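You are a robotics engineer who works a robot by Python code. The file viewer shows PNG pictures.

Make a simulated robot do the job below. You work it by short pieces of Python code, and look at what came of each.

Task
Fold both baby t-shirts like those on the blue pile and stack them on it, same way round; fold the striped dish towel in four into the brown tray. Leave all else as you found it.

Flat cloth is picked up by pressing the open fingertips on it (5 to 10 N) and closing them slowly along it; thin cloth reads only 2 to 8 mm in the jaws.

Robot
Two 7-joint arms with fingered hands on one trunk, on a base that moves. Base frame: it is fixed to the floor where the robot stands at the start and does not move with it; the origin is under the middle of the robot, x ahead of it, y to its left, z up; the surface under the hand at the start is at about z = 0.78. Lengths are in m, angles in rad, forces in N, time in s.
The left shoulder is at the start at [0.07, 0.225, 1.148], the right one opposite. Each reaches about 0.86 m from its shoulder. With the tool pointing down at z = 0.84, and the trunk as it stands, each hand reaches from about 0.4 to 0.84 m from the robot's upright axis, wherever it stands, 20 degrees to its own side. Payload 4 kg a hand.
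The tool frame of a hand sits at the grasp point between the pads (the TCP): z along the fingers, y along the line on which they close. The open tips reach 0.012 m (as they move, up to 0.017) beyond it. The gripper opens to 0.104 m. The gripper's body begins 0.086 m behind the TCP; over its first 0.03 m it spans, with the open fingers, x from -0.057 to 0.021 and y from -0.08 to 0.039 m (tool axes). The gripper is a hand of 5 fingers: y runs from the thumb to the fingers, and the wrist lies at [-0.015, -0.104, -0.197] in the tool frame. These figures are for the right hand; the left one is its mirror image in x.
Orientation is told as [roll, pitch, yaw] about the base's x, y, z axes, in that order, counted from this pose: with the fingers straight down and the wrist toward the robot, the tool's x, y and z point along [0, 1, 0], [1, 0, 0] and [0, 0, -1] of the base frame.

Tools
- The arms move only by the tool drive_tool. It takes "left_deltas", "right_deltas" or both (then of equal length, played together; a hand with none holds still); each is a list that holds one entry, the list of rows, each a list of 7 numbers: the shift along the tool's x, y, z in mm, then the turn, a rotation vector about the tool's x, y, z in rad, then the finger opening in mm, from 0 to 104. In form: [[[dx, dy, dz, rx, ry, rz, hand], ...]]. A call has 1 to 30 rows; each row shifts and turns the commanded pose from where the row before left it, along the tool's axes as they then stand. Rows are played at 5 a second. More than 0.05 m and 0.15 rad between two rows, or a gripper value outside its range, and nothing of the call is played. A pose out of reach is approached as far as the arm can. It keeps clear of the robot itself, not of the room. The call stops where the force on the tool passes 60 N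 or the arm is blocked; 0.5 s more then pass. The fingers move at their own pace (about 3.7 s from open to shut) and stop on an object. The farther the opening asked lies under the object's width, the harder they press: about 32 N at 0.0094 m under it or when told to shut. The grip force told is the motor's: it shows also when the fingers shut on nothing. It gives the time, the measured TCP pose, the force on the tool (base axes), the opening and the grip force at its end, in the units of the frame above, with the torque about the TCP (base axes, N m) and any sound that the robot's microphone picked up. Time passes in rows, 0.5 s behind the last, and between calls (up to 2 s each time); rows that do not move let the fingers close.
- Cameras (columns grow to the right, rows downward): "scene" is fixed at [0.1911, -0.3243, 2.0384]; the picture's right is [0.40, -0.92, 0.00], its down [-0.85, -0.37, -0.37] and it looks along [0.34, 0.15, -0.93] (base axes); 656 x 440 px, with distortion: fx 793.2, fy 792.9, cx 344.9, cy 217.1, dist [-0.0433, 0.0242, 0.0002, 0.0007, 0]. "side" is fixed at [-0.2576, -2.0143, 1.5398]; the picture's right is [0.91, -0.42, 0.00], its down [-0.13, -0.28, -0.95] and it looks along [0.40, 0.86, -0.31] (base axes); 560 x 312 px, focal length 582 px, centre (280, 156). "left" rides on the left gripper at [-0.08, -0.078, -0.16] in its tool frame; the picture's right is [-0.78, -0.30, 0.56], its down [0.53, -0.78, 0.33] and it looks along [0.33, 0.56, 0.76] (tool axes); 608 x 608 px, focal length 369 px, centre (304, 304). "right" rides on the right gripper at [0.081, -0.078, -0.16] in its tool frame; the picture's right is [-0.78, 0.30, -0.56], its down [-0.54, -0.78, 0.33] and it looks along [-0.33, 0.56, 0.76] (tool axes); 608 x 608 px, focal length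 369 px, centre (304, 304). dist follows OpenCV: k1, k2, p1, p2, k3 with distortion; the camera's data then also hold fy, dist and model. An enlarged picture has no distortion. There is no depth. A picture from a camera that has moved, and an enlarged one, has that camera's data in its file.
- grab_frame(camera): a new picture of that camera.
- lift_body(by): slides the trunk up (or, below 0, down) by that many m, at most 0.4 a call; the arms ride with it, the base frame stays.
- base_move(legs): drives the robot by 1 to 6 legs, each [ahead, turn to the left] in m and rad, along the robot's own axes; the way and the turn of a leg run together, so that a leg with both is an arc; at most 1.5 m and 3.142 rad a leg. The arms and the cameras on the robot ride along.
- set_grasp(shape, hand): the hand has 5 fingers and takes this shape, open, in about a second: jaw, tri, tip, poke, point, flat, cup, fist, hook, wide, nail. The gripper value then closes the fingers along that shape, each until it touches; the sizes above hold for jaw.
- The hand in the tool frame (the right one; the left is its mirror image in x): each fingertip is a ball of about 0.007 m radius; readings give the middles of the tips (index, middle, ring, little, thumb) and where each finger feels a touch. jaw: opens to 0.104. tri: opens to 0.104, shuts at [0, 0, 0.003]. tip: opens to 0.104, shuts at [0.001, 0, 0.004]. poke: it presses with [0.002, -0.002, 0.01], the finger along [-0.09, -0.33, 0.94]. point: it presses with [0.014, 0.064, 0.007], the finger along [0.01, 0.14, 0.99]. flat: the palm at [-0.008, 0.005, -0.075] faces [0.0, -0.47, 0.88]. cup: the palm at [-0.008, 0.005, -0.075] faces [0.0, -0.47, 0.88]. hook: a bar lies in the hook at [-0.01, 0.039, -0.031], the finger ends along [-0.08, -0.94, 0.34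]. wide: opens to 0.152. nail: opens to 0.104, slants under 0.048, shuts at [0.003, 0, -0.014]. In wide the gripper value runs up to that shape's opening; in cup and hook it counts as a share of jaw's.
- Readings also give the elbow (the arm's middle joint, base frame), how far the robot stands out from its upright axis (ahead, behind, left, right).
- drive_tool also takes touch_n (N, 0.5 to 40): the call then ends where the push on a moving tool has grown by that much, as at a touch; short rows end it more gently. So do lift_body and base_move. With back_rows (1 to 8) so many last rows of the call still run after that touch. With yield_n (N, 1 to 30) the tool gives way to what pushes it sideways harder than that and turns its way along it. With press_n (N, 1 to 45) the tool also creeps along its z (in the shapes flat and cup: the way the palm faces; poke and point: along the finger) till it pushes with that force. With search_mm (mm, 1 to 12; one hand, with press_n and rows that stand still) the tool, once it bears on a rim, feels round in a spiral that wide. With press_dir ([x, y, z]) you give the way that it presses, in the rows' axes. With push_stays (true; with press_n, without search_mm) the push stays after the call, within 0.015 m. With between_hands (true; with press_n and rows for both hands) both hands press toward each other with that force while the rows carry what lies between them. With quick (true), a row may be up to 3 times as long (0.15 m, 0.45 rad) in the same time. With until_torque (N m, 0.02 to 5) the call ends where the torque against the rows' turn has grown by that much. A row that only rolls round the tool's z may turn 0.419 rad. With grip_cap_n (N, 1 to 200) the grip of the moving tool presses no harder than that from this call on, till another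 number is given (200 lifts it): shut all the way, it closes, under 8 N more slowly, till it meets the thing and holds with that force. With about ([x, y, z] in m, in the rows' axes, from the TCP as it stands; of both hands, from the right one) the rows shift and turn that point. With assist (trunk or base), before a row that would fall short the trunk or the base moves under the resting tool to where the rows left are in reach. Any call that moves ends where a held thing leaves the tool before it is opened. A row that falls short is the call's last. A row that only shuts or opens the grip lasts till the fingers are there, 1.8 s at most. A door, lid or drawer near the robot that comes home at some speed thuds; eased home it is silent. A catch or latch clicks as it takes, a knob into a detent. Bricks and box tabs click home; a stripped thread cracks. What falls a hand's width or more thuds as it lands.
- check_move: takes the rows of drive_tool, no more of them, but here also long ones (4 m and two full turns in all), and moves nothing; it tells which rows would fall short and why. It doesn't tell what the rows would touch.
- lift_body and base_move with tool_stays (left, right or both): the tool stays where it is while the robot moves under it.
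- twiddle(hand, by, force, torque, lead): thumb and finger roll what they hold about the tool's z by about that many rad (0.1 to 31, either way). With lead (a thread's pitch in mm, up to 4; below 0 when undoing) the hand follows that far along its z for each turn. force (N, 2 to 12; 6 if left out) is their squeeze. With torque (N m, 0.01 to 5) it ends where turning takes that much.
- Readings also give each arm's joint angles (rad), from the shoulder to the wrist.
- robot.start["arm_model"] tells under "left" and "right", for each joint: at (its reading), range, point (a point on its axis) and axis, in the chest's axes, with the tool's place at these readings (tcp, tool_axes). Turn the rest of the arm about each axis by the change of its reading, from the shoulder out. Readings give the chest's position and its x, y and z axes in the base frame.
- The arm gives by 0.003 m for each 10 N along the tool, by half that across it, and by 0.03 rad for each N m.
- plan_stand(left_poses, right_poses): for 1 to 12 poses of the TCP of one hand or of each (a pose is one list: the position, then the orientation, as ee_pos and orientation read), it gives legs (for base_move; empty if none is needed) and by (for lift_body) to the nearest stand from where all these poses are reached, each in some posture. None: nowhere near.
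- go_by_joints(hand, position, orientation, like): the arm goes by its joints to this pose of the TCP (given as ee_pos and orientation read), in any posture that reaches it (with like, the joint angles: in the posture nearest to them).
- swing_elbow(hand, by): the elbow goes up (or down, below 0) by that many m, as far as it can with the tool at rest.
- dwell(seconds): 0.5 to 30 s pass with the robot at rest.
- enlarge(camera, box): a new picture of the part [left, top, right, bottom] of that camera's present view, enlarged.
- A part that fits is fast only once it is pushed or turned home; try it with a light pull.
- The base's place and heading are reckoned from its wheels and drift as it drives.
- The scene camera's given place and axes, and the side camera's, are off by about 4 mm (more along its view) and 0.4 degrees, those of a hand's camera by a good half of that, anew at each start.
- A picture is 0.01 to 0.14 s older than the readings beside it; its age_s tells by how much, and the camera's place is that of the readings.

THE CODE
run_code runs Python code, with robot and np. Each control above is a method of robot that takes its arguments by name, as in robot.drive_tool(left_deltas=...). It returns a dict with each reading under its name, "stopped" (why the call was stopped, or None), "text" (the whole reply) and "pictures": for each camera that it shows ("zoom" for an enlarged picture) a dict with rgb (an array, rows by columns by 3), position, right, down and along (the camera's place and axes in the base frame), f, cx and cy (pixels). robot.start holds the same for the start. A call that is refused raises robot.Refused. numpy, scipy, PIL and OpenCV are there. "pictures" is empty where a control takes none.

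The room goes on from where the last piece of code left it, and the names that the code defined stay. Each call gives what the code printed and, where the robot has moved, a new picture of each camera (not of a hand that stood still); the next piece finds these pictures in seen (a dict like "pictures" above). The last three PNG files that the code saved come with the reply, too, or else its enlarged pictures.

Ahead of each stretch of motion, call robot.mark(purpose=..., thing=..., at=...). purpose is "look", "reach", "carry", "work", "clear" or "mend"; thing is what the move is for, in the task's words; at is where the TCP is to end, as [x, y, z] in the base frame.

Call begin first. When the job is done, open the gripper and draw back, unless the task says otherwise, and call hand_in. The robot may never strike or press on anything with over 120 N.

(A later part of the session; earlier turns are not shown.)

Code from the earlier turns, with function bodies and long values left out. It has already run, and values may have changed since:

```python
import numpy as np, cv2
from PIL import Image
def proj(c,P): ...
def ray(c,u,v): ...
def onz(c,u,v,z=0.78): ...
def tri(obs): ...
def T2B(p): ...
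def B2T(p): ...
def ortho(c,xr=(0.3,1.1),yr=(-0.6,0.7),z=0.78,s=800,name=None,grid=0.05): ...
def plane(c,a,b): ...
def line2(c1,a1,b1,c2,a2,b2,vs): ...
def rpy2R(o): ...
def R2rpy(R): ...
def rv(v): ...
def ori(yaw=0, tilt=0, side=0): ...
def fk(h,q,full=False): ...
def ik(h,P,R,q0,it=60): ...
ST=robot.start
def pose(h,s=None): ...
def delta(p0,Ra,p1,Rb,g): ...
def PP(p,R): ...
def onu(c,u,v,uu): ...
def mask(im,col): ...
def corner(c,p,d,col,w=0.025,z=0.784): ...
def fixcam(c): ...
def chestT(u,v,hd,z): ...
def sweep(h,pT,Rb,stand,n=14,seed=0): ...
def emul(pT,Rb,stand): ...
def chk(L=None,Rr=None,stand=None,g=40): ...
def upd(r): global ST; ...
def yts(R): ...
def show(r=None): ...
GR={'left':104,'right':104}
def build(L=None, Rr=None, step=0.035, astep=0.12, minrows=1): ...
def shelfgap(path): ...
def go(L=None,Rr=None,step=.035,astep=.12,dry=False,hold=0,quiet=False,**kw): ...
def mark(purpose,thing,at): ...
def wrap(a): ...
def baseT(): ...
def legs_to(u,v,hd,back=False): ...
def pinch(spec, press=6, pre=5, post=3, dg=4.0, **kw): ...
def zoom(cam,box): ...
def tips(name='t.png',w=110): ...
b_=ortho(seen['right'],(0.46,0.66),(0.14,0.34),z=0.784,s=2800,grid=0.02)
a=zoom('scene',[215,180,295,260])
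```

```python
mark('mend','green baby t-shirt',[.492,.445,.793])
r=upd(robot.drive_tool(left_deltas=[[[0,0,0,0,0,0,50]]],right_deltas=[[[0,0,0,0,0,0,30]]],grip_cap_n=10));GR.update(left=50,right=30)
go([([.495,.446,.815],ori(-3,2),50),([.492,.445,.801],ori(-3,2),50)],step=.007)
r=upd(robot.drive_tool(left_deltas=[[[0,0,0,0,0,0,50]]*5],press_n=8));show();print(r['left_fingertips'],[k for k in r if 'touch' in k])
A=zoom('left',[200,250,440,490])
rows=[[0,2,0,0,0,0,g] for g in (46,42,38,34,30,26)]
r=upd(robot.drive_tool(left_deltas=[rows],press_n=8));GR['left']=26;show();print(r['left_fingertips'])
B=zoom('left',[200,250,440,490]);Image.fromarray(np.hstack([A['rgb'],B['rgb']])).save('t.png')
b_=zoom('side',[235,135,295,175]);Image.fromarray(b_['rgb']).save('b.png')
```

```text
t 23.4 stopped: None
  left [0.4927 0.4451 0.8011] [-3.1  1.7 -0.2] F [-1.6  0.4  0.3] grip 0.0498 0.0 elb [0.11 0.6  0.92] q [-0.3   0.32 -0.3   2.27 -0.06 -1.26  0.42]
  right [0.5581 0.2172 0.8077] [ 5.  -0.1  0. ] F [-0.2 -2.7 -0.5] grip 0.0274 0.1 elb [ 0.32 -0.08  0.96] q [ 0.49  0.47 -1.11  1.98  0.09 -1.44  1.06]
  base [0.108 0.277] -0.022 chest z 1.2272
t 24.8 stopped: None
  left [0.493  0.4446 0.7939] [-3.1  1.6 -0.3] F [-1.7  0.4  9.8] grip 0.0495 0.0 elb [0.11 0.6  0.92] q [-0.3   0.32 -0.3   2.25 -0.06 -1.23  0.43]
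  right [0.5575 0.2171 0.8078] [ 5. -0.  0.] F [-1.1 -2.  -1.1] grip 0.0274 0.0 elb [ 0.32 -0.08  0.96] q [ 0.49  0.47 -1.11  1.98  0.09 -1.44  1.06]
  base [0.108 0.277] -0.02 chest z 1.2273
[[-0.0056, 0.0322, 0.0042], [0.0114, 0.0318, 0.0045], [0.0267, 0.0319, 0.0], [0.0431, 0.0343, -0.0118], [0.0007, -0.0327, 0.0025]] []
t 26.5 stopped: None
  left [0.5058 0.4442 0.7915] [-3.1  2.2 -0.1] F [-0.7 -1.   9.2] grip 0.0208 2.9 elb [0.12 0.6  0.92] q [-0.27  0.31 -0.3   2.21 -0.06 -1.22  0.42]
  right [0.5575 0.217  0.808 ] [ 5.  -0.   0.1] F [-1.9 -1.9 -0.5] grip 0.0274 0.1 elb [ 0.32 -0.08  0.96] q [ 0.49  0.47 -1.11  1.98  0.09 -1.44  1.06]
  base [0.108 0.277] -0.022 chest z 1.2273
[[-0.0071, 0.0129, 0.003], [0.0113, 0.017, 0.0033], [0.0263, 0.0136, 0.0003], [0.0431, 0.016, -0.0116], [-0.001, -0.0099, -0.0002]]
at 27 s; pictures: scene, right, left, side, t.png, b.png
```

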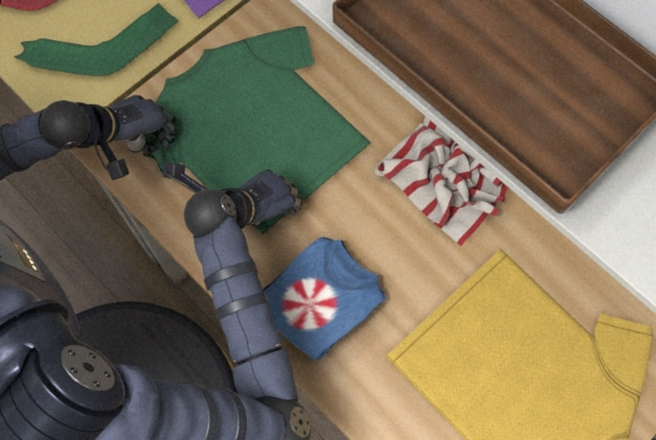

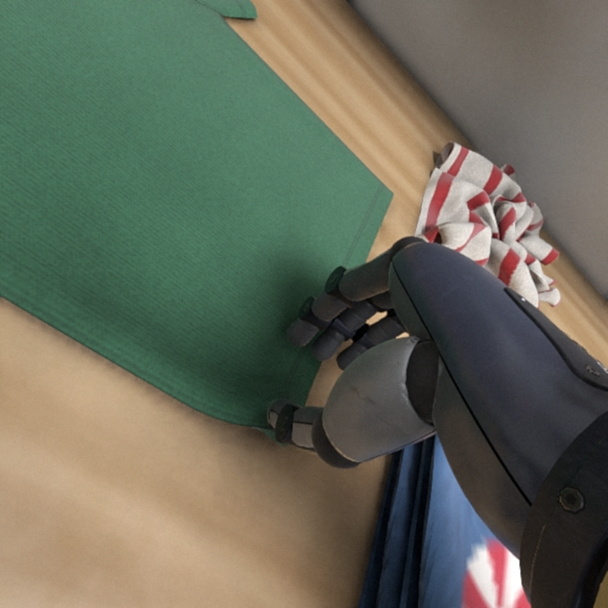

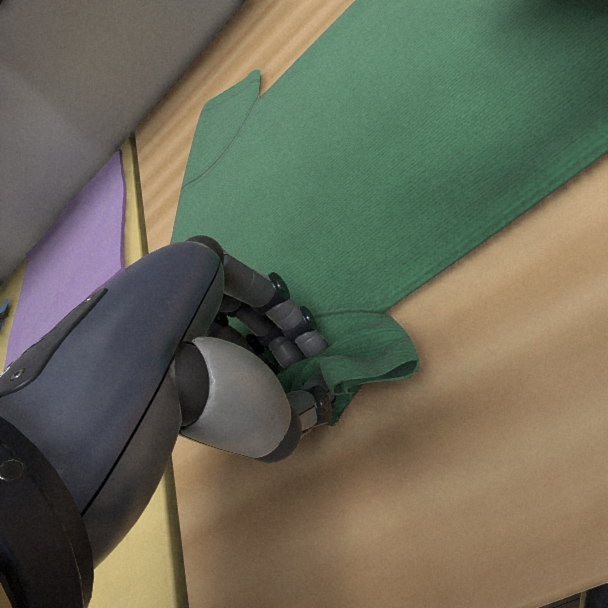

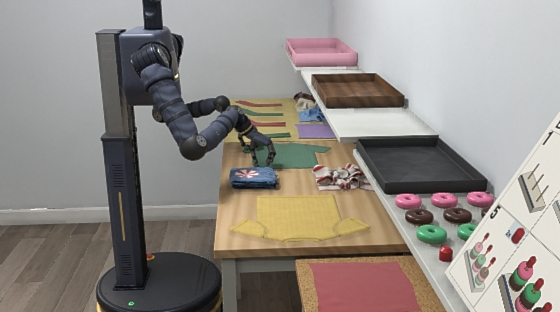

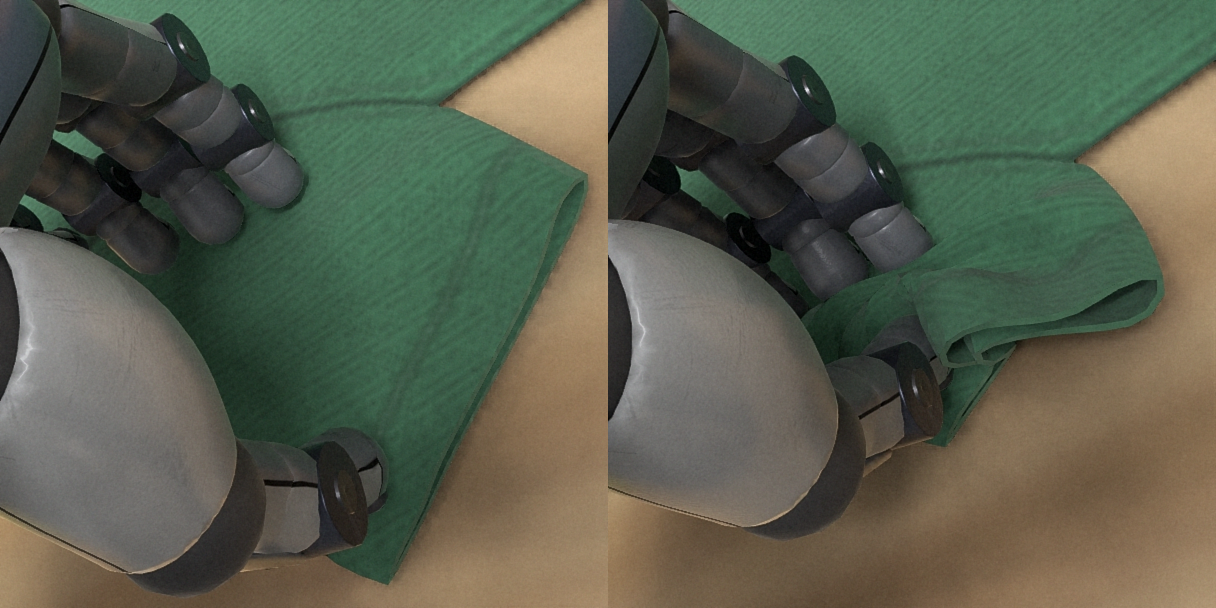

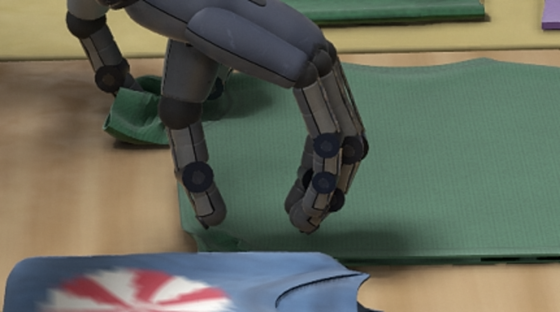

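```python
rows=[[0,2,0,0,0,0,g] for g in (22,18,14,10)]+[[0,0,0,0,0,0,0]]*2
r=upd(robot.drive_tool(left_deltas=[rows],press_n=6,grip_cap_n=10));GR['left']=0;show();print(r['left_fingertips'])
A=zoom('left',[200,250,440,490])
mark('work','green baby t-shirt',[.66,.445,.805])
go([([.516,.445,.803],ori(-3,2),0),([.525,.445,.825],ori(-3,0),0),([.545,.445,.845],ori(-3,-3),0)],step=.012);print(ST['left_fingertips'])
B=zoom('left',[200,250,440,490]);Image.fromarray(np.hstack([A['rgb'],B['rgb']])).save('t.png')
b_=zoom('side',[235,125,305,175]);Image.fromarray(b_['rgb']).save('b.png')
```

```text
t 28.1 stopped: None
  left [0.5128 0.4436 0.7911] [-3.1  2.  -0.1] F [-3.6 -0.1  6.2] grip 0.0142 9.6 elb [0.13 0.6  0.92] q [-0.24  0.31 -0.3   2.19 -0.05 -1.23  0.42]
  right [0.5575 0.2172 0.8081] [ 5. -0.  0.] F [-1.9 -1.5 -0.3] grip 0.0274 0.0 elb [ 0.32 -0.08  0.96] q [ 0.49  0.47 -1.11  1.98  0.09 -1.44  1.06]
  base [0.108 0.277] -0.02 chest z 1.2273
[[-0.006, 0.0103, 0.0019], [0.0112, 0.0103, 0.0016], [0.0268, 0.009, 0.0001], [0.0416, 0.0106, -0.0118], [-0.0012, -0.0055, -0.0005]]
t 29.8 stopped: None
  left [0.545  0.4453 0.8426] [-3.  -3.4  0. ] F [-1.5 -1.7 -0.4] grip 0.0139 9.8 elb [0.2  0.59 0.91] q [-0.01  0.28 -0.28  2.21  0.08 -1.55  0.36]
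  right [0.5582 0.2172 0.8076] [ 5.  -0.1  0. ] F [-1.2 -0.8  1. ] grip 0.0274 0.1 elb [ 0.32 -0.08  0.96] q [ 0.49  0.47 -1.11  1.98  0.09 -1.44  1.06]
  base [0.108 0.277] -0.022 chest z 1.2272
[[-0.006, 0.0103, 0.0019], [0.0112, 0.0103, 0.0016], [0.0268, 0.009, 0.0001], [0.0416, 0.0106, -0.0118], [0.0007, -0.0057, 0.0002]]
at 30 s; pictures: scene, left, side, t.png, b.png
```

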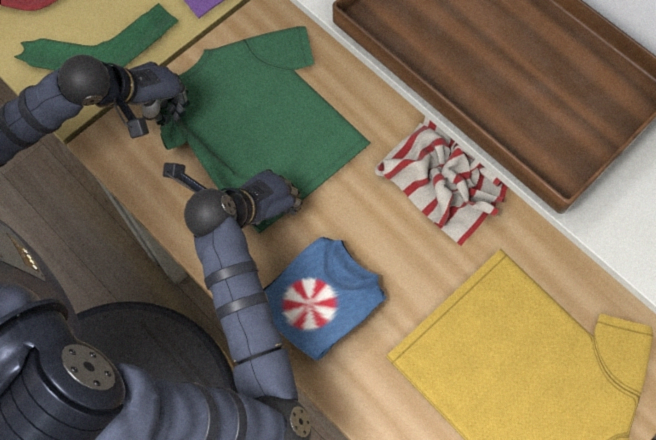

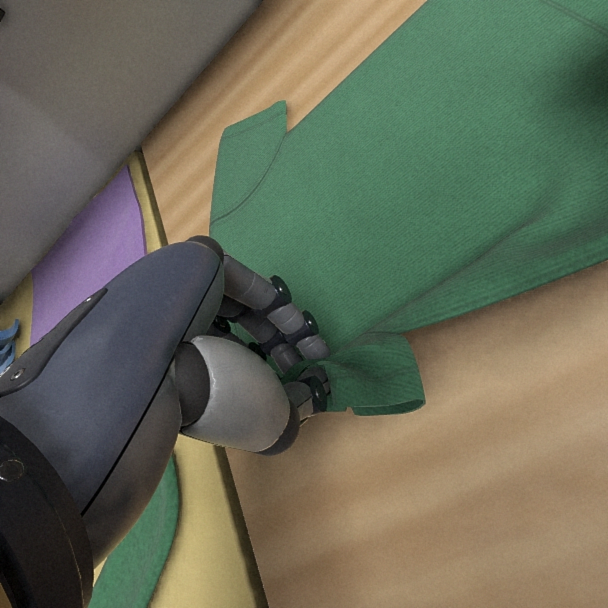

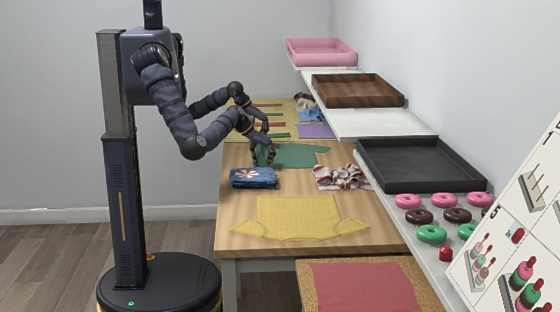

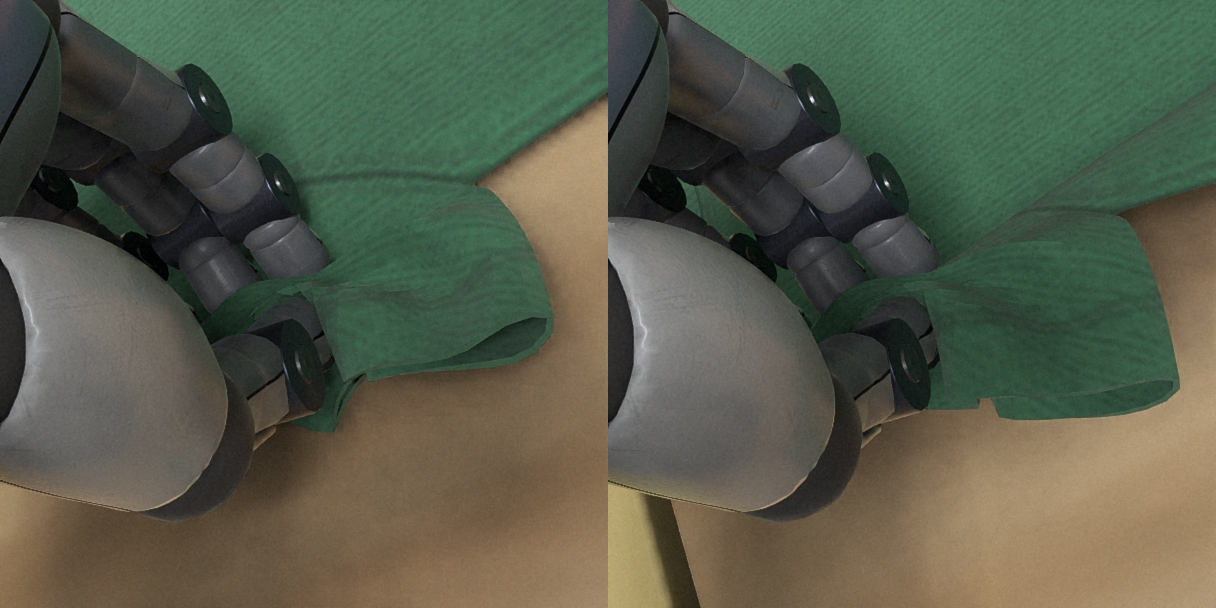

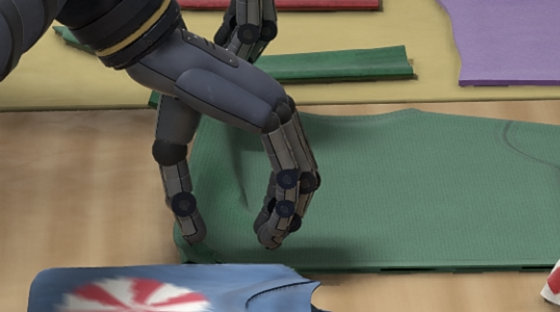

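```python
Rg=robot.grab_frame(camera='right')['pictures']['right']
zg2=zoom('scene',[100,10,390,250])
ortho(zg2,(0.4,0.92),(0.15,0.62),z=0.784,s=1500,name='o1.png',grid=0.02)
Image.fromarray(np.hstack([Rg['rgb'],zoom('right',[0,200,330,530])['rgb']])).save('t.png')
Image.fromarray(zoom('scene',[130,60,290,220])['rgb']).save('a.png')
```

```text
at 30 s; pictures: o1.png, t.png, a.png
```

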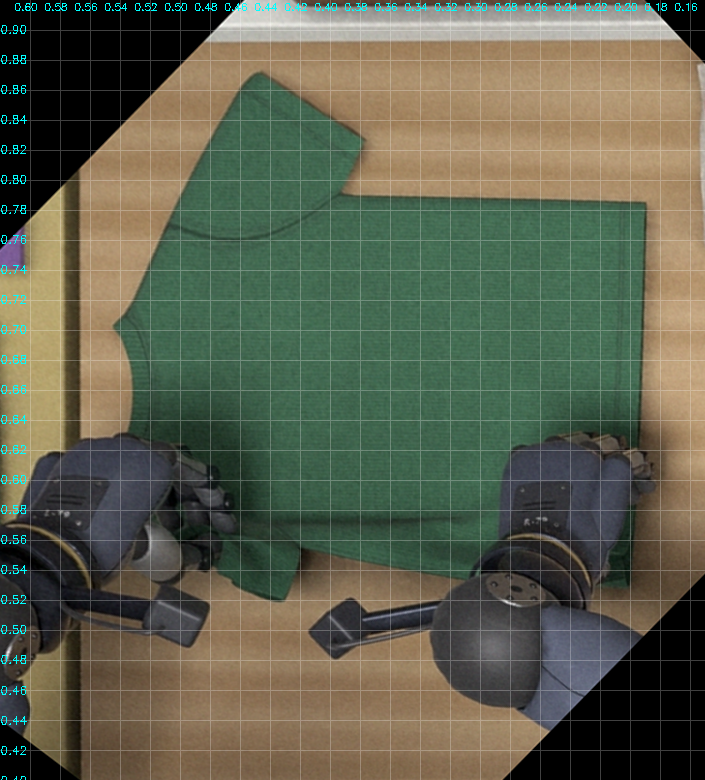

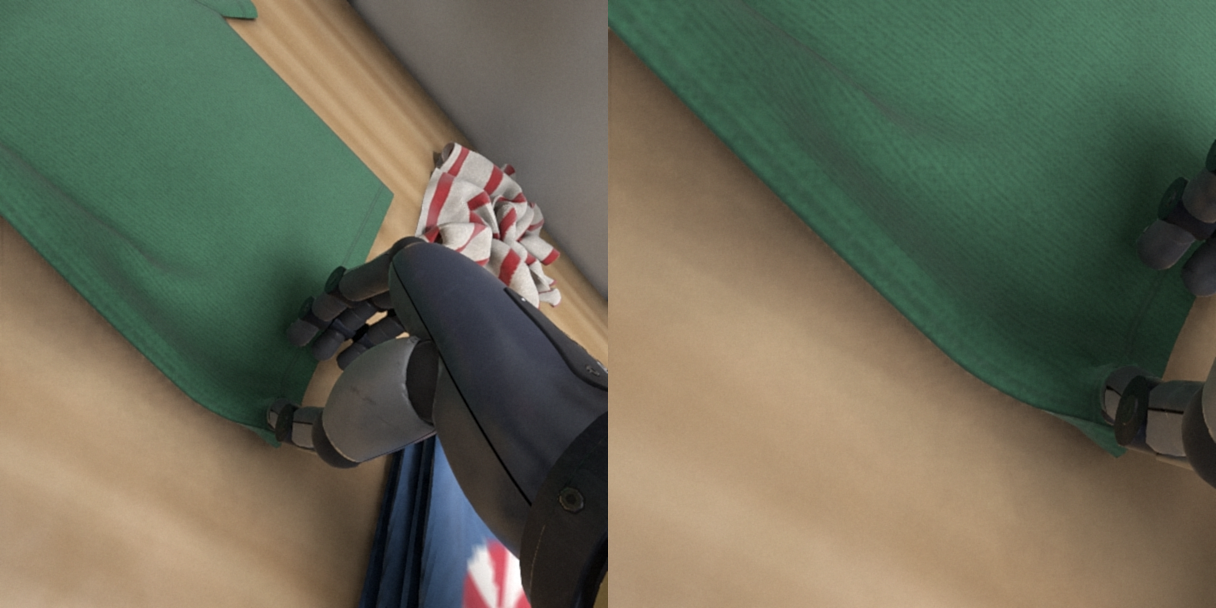

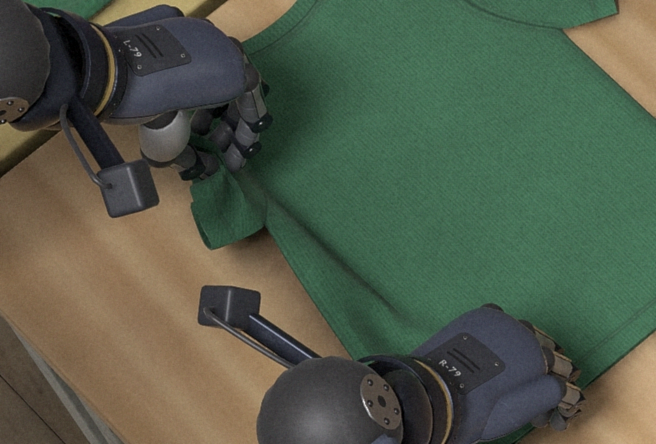

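```python
def pinch(spec,press=8,pre=5,post=2,dg=4.,cap=10,gend=10,**kw):
    # spec: hand -> keep (+1: fingers stay put, -1: thumb stays put, 0: both move)
    rows={}
    for h,keep in spec.items():
        g=GR[h];R_=[];n=max(1,int((g-gend)//dg));d=(g-gend)/n
        for i in range(n):
            g-=d;R_.append([0,keep*d/2,0,0,0,0,g])
        rows[h]=R_
    n=max(len(v) for v in rows.values())
    for h in rows: rows[h]=[[0,0,0,0,0,0,GR[h]]]*(pre+n-len(rows[h]))+rows[h]+[[0,0,0,0,0,0,0]]*post
    r=upd(robot.drive_tool(**{h+'_deltas':[v] for h,v in rows.items()},press_n=press,grip_cap_n=cap,**kw))
    for h in rows:GR[h]=0
    show(r)
    for h in rows:print(h,r[h+'_fingertips'])
    return r
mark('mend','green baby t-shirt',[.551,.218,.793])
go(None,[([.5505,.218,.80],ori(3,2.5),30)],step=.006,quiet=True)
pinch({'right':1})
tips()
```

```text
t 33.9 stopped: None
  left [0.5442 0.4455 0.8427] [-3.  -3.3 -0. ] F [-1.1 -2.  -0.4] grip 0.0139 9.7 elb [0.2  0.59 0.91] q [-0.02  0.28 -0.28  2.21  0.08 -1.54  0.36]
  right [0.5612 0.2192 0.7912] [3.2 2.8 0. ] F [ 0.4 -3.4  8.6] grip 0.0125 9.1 elb [ 0.31 -0.08  0.96] q [ 0.45  0.45 -1.13  1.94 -0.01 -1.39  1.11]
  base [0.108 0.277] -0.022 chest z 1.2272
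right [[0.0056, 0.009, 0.0027], [-0.0113, 0.0106, 0.0026], [-0.0269, 0.0092, 0.0003], [-0.0424, 0.0113, -0.0114], [0.0007, -0.0066, -0.0002]]
at 34 s; pictures: scene, right, side, t.png
```

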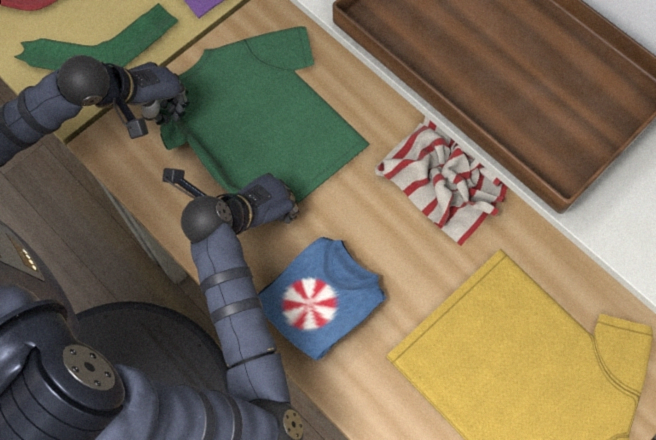

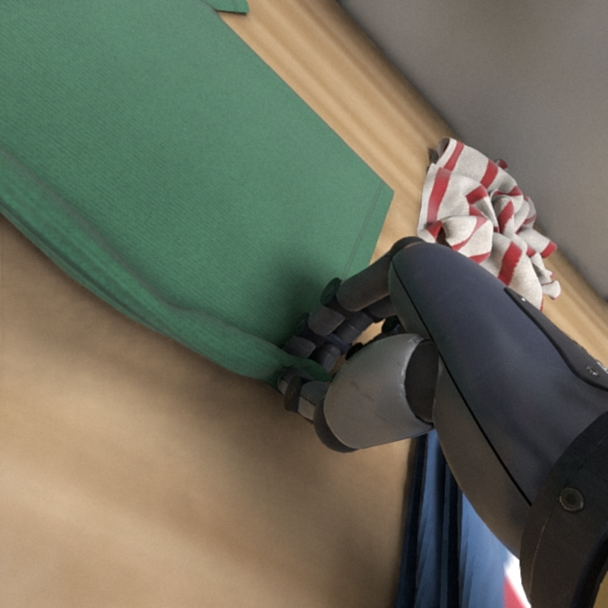

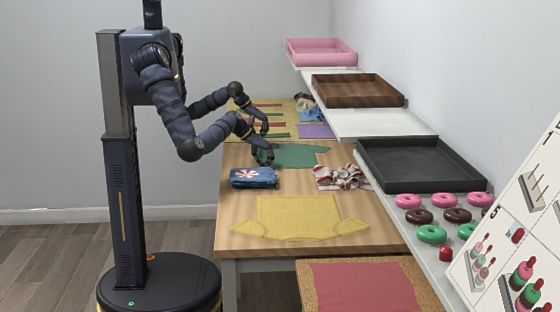

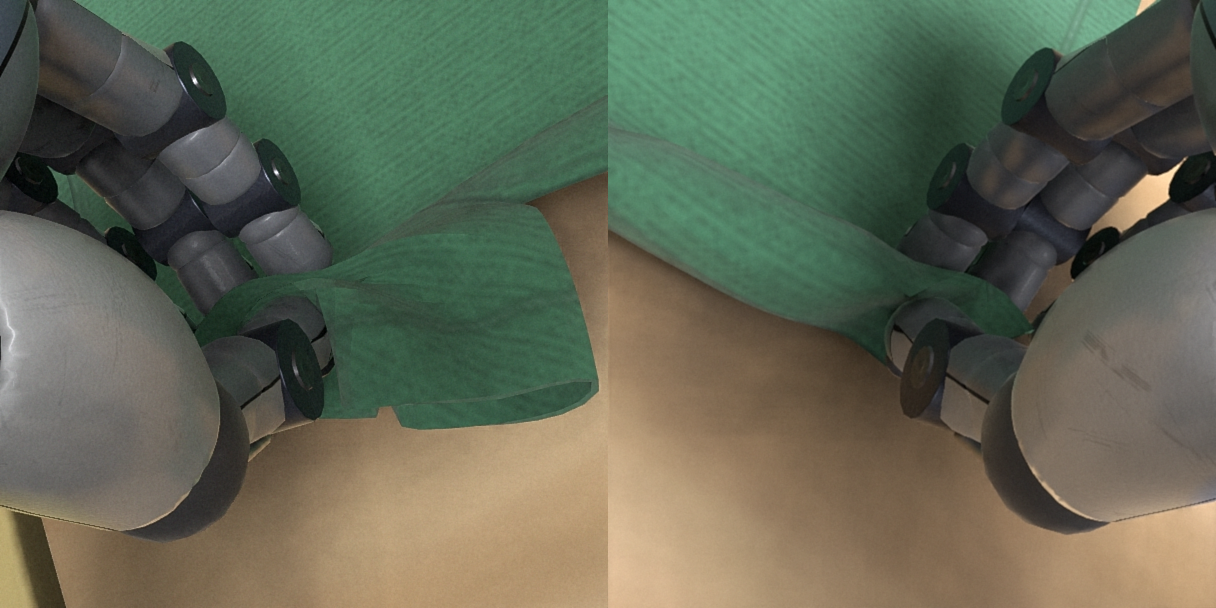

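```python
mark('work','green baby t-shirt',[.648,.445,.812])
L=[([.565,.446,.851],ori(-3,-6),0),([.59,.447,.853],ori(-3,-10),0),([.615,.448,.847],ori(-3,-15),0),([.636,.448,.832],ori(-3,-20),0),([.648,.448,.815],ori(-3,-24),0)]
Rr=[([.564,.218,.803],ori(3,-2),0),([.576,.217,.814],ori(3,-8),0),([.592,.216,.817],ori(3,-14),0),([.606,.216,.814],ori(3,-20),0),([.615,.216,.809],ori(3,-24),0)]
go(L,Rr,step=.014,astep=.07)
def view(box,xr,yr,z=.786,s=1500,name='o1.png',cam='scene'):
    c=zoom(cam,box);ortho(c,xr,yr,z=z,s=s,name=name,grid=0.02);return c
def viewG(z=.786):return view([100,10,390,250],(0.46,0.92),(0.15,0.62),z)
viewG();tips(w=150);b_=zoom('side',[235,125,305,175]);Image.fromarray(b_['rgb']).save('b.png')
```

```text
t 36.4 stopped: None
  left [0.6497 0.4478 0.8153] [ -2.7 -23.9   0.3] F [-1.9 -0.7  0.3] grip 0.0116 9.9 elb [0.35 0.56 0.95] q [ 0.48  0.21 -0.33  1.54  0.28 -1.7   0.29]
  right [0.615  0.2156 0.8049] [  2.9 -24.2   0.1] F [-0.9 -1.1  2.8] grip 0.0036 10.7 elb [ 0.39 -0.03  0.99] q [ 0.71  0.27 -0.95  1.52  0.56 -1.59  0.8 ]
  base [0.108 0.277] -0.022 chest z 1.2273
at 37 s; pictures: scene, right, left, side, o1.png, t.png, b.png
```

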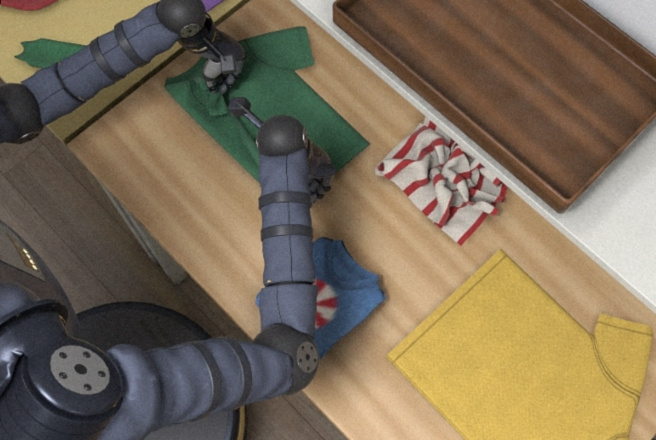

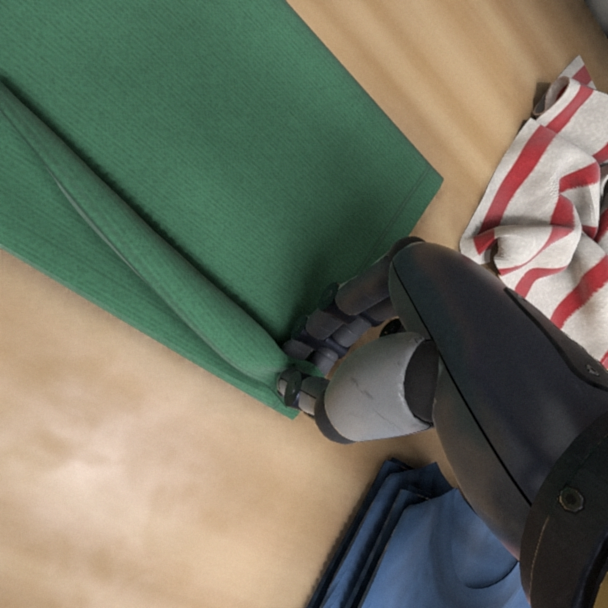

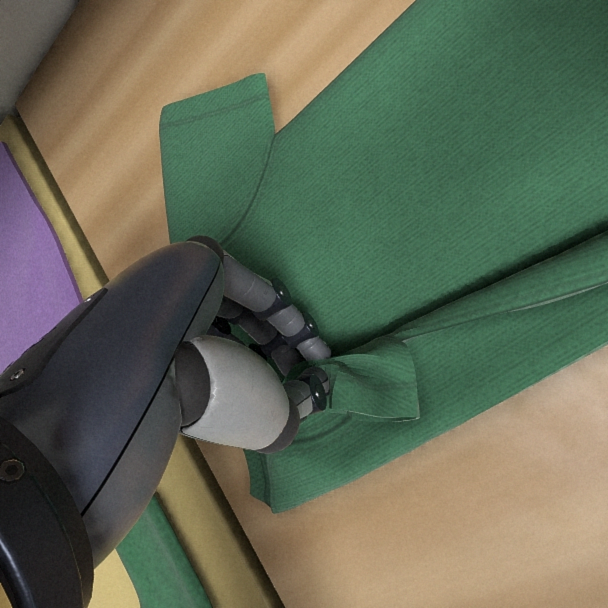

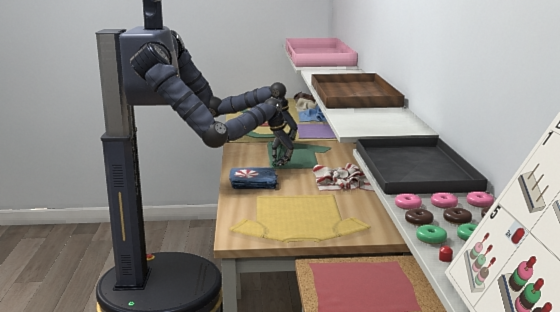

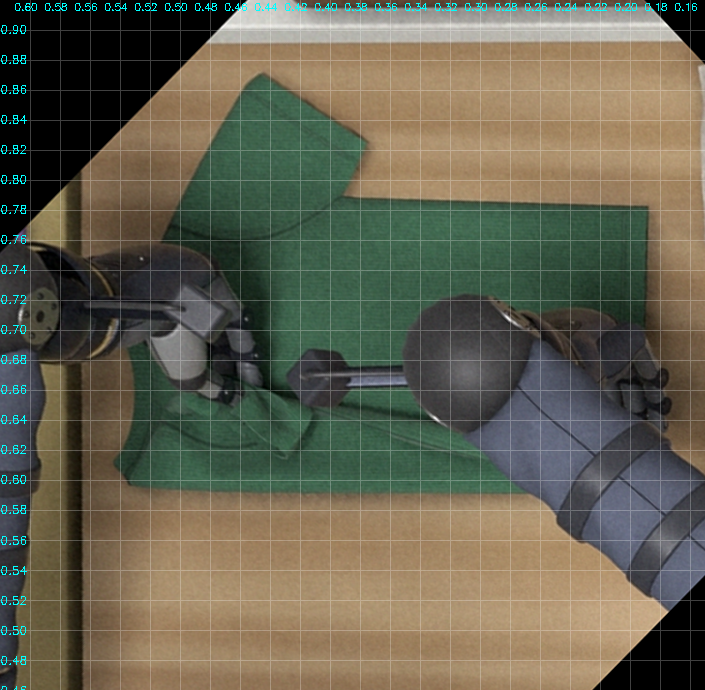

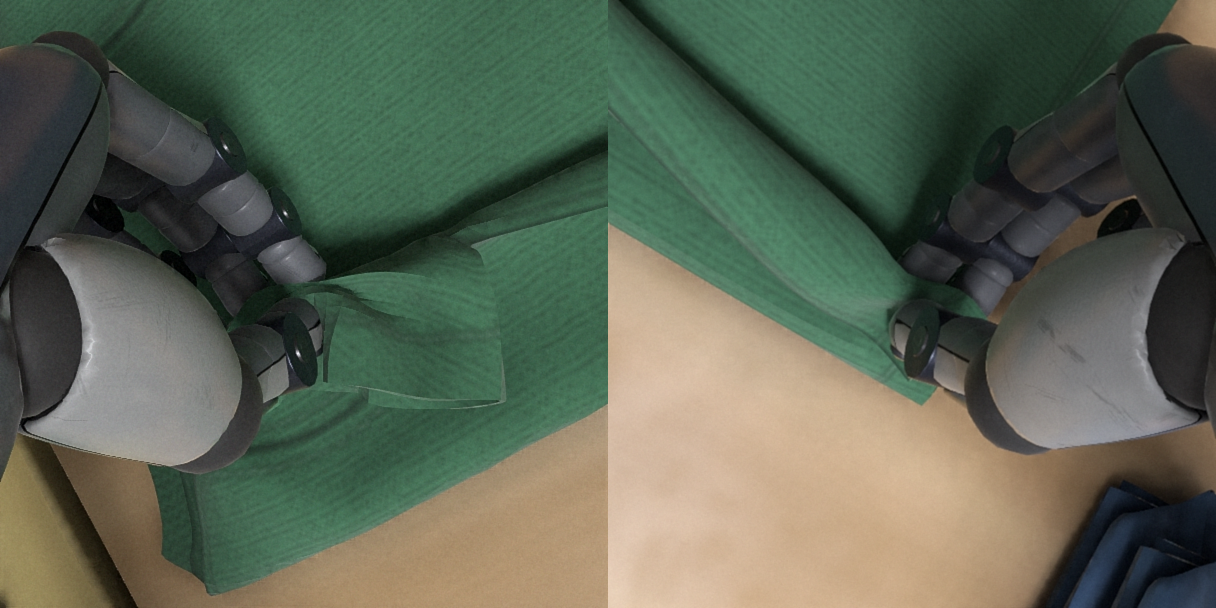

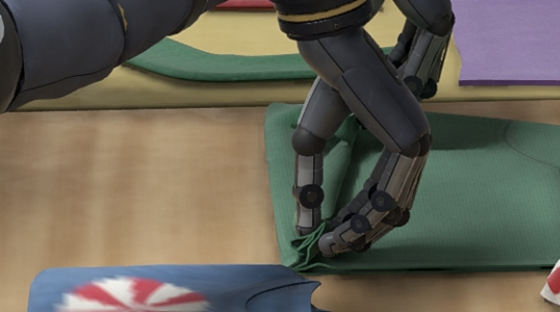

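```python
mark('mend','green baby t-shirt',[.626,.447,.812])
L=[([.635,.448,.828],ori(-3,-18),0),([.61,.447,.836],ori(-3,-10),0),([.586,.446,.834],ori(-3,-4),0),([.606,.447,.828],ori(-3,-8),0),([.620,.447,.818],ori(-3,-10),0),([.626,.447,.810],ori(-3,-12),0)]
Rr=[([.613,.216,.808],ori(3,-20),0),([.610,.216,.809],ori(3,-16),0),([.606,.216,.809],ori(3,-12),0),([.607,.216,.808],ori(3,-12),0),([.609,.216,.806],ori(3,-12),0),([.610,.216,.805],ori(3,-12),0)]
go(L,Rr,step=.014,astep=.08)
mark('clear','green baby t-shirt',[.63,.216,.835])
go(None,[([.612,.216,.806],ori(3,-10),12),([.616,.216,.807],ori(3,-8),20),([.621,.216,.809],ori(3,-6),28),([.626,.216,.815],ori(3,-3),30),([.64,.216,.835],ori(3,0),30)],step=.014,astep=.08)
viewG();tips(w=150);b_=zoom('side',[235,125,305,175]);Image.fromarray(b_['rgb']).save('b.png')
```

```text
t 39.3 stopped: None
  left [0.6249 0.4468 0.8094] [ -3.1 -12.   -0.3] F [-2.1 -0.9  1.5] grip 0.0046 10.4 elb [0.29 0.58 0.92] q [ 0.28  0.27 -0.32  1.79  0.22 -1.54  0.34]
  right [0.6097 0.216  0.8049] [  3.  -12.   -0.3] F [-1.5 -0.8  3.1] grip 0.0033 10.0 elb [ 0.37 -0.05  0.98] q [ 0.62  0.35 -1.    1.7   0.36 -1.49  0.9 ]
  base [0.108 0.277] -0.02 chest z 1.2274
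t 40.8 stopped: None
  left [0.625  0.4469 0.8096] [ -3.1 -11.9  -0.3] F [-2.2 -1.   1.3] grip 0.0046 9.7 elb [0.29 0.58 0.92] q [ 0.28  0.27 -0.32  1.79  0.22 -1.54  0.34]
  right [0.6404 0.2157 0.8355] [ 3.1 -0.   0.2] F [-0.9 -0.9 -0.9] grip 0.0297 0.1 elb [ 0.37 -0.06  0.98] q [ 0.63  0.38 -1.01  1.78  0.22 -1.4   0.96]
  base [0.108 0.277] -0.022 chest z 1.2276
at 41 s; pictures: scene, right, left, side, o1.png, t.png, b.png
```

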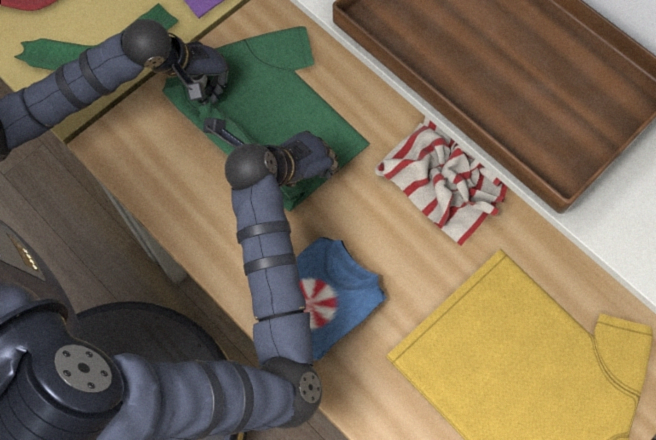

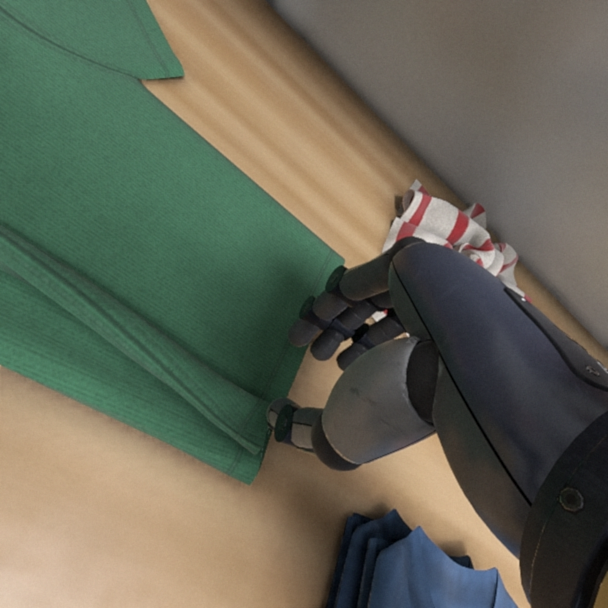

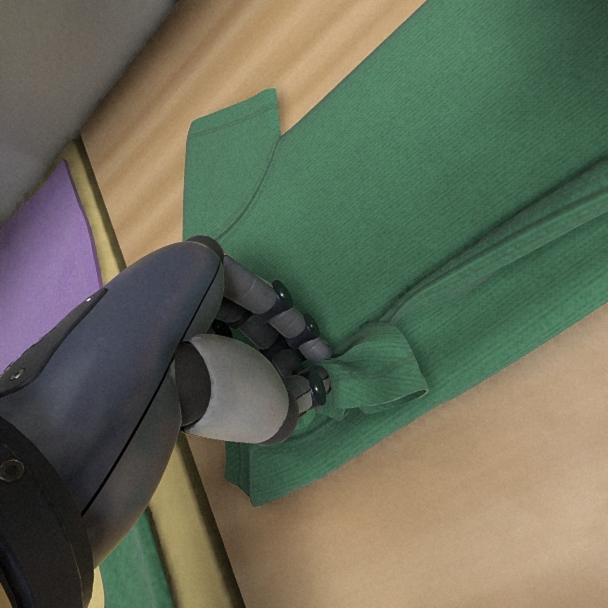

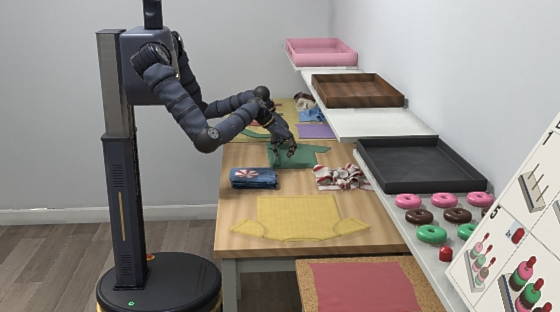

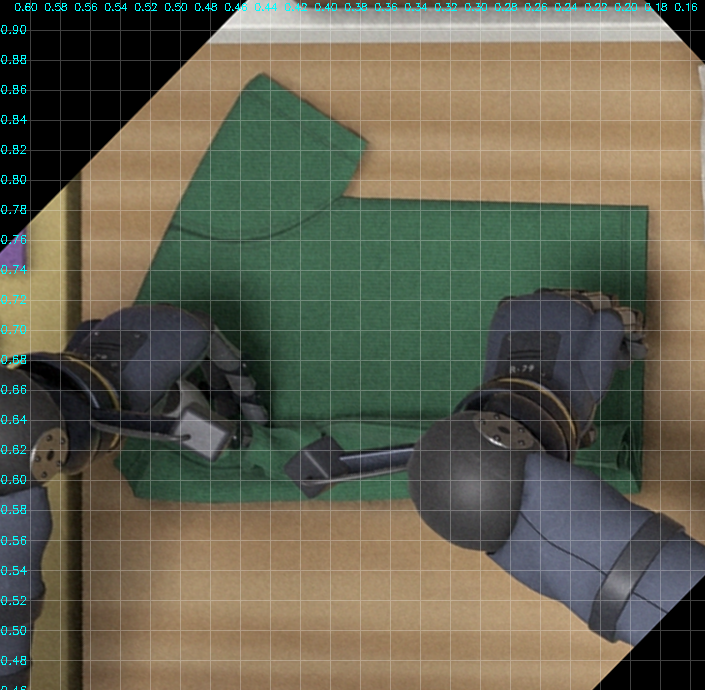

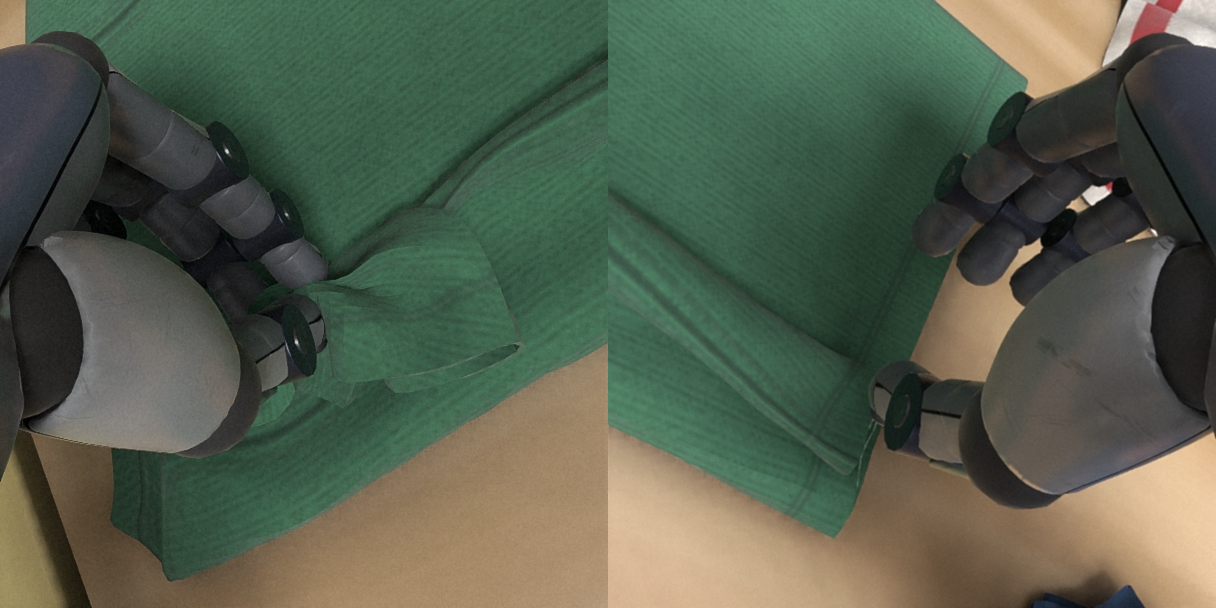

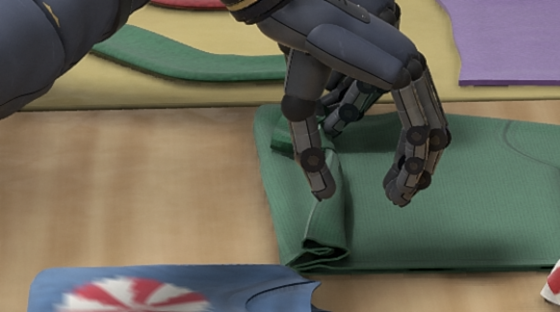

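```python
mark('work','green baby t-shirt',[.70,.235,.806])
L=[([.628,.447,.811],ori(-3,-9),12),([.631,.447,.814],ori(-3,-5),22),([.632,.446,.822],ori(-3,0),32),([.630,.444,.834],ori(-3,6),40),([.625,.442,.842],ori(-3,12),44)]
Rr=[([.634,.220,.834],ori(3,3),34),([.628,.226,.830],ori(3,6),39),([.622,.231,.822],ori(3,9),44),([.619,.234,.814],ori(3,11),44),([.619,.235,.8065],ori(3,12),44)]
go(L,Rr,step=.014,astep=.11)
def tipT(h,i):
    p,R=pose(h);return B2T(p+R@np.array(ST[h+'_fingertips'][i]))
print(tipT('right',4),tipT('left',4))
viewG();tips(w=170);b_=zoom('side',[235,125,305,175]);Image.fromarray(b_['rgb']).save('b.png')
```

```text
t 42.6 stopped: None
  left [0.6256 0.4422 0.8423] [-3.1 12.1  0.4] F [-0.8  0.4 -0.4] grip 0.0426 0.1 elb [0.22 0.59 0.91] q [ 0.04  0.31 -0.33  2.05 -0.02 -1.18  0.43]
  right [0.6183 0.235  0.8054] [ 3.1 12.  -0. ] F [-0.9 -0.6  1.8] grip 0.0432 0.1 elb [ 0.33 -0.06  0.96] q [ 0.5   0.39 -1.13  1.83 -0.14 -1.28  1.14]
  base [0.108 0.277] -0.022 chest z 1.2271
[0.5896101  0.23306225 0.79665287] [0.59862673 0.44363821 0.83406808]
at 43 s; pictures: scene, right, left, side, o1.png, t.png, b.png
```

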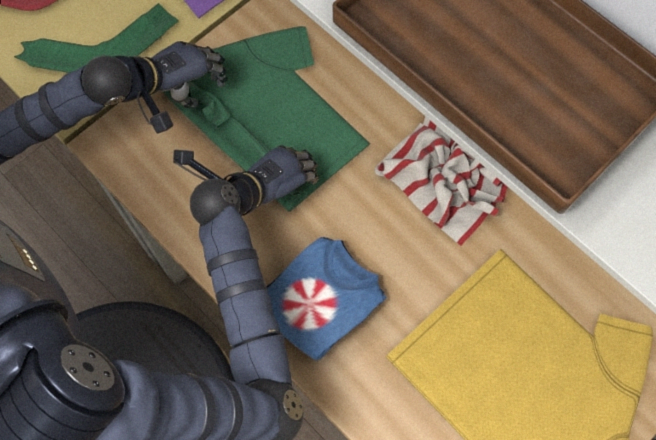

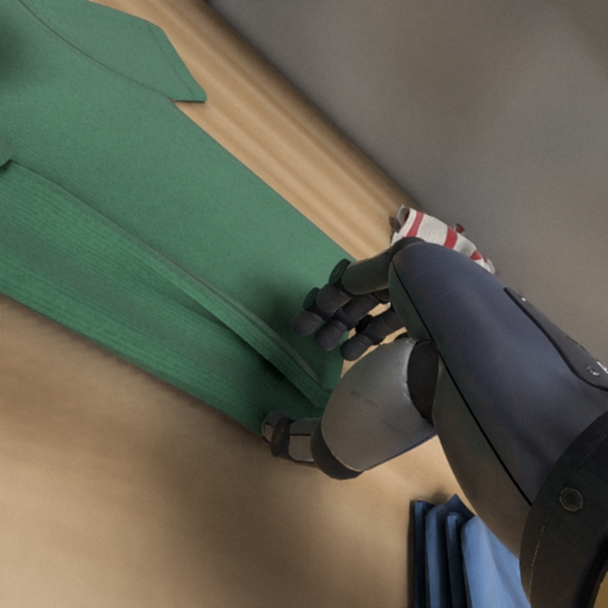

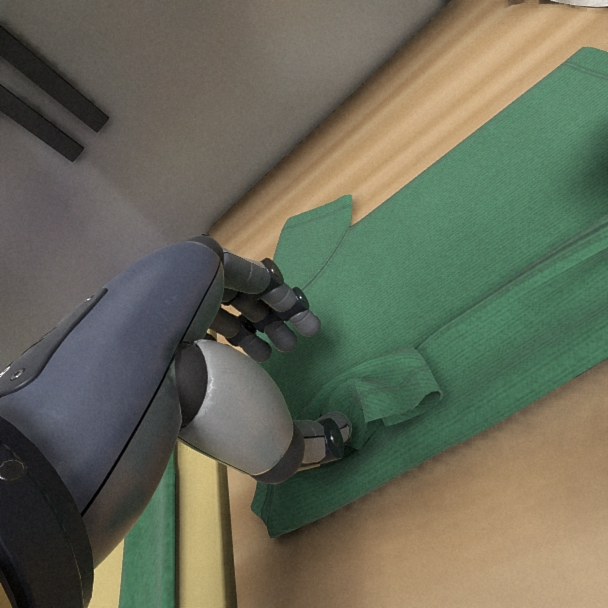

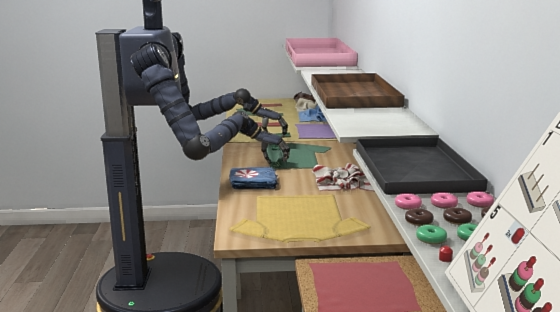

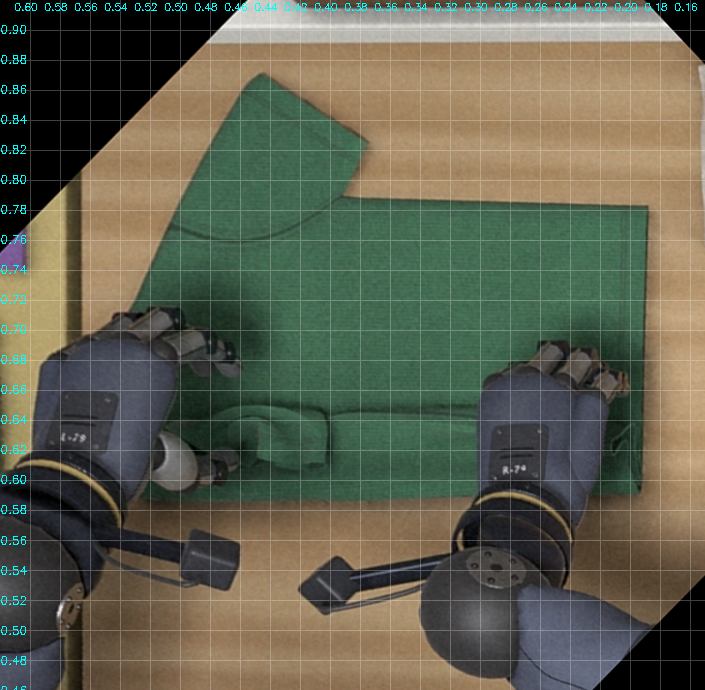

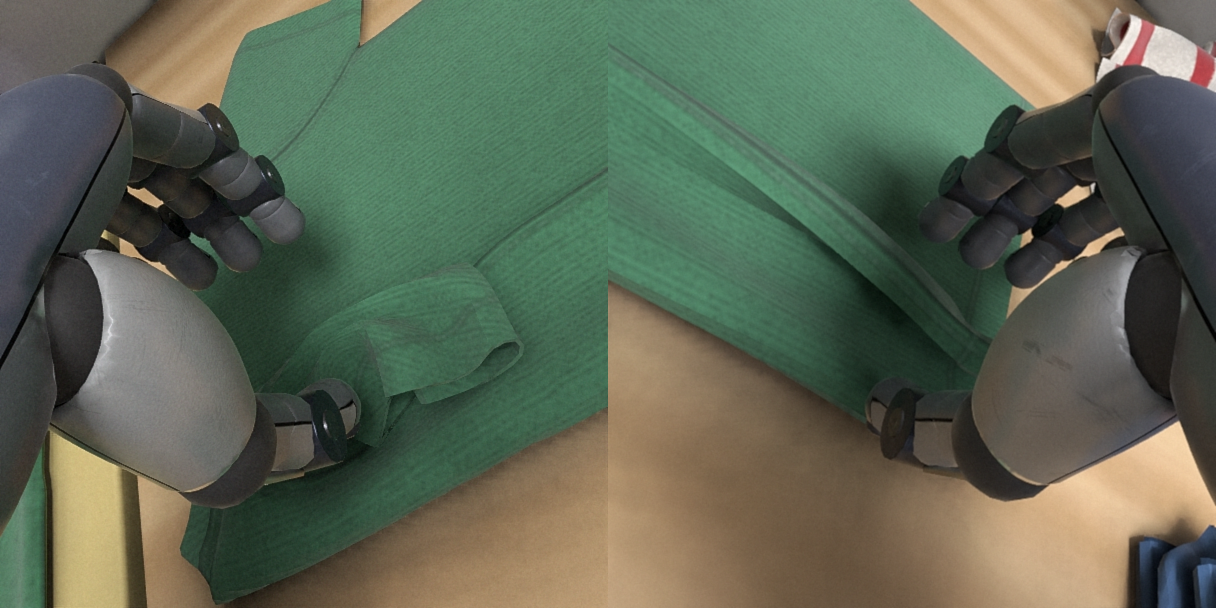

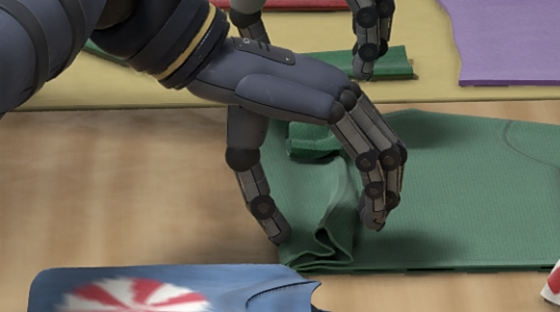

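```python
mark('work','green baby t-shirt',[.75,.44,.807])
L=[([.619,.436,.822],ori(-3,12),44),([.619,.433,.8075],ori(-3,12),44),([.655,.434,.8075],ori(-3,12),44),([.69,.436,.8065],ori(-3,12),44)]
Rr=[([.623,.230,.808],ori(3,12),44),([.630,.224,.808],ori(3,12),44),([.655,.220,.8075],ori(3,12),44),([.68,.218,.8065],ori(3,12),44)]
go(L,Rr,step=.009)
viewG();tips(w=170);b_=zoom('side',[235,125,305,175]);Image.fromarray(b_['rgb']).save('b.png')
```

```text
t 45.9 stopped: None
  left [0.6903 0.4364 0.8057] [-3.  11.9 -0.4] F [-0.9 -0.7 -0.6] grip 0.0432 0.0 elb [0.27 0.58 0.92] q [ 0.19  0.25 -0.34  1.74  0.   -1.03  0.4 ]
  right [0.6802 0.2176 0.8073] [ 3.1 12.  -0. ] F [-1.2 -3.2  1.2] grip 0.0432 0.1 elb [ 0.36 -0.06  0.97] q [ 0.6   0.38 -1.08  1.66 -0.03 -1.16  1.08]
  base [0.108 0.277] -0.02 chest z 1.2272
at 46 s; pictures: scene, right, left, side, o1.png, t.png, b.png
```

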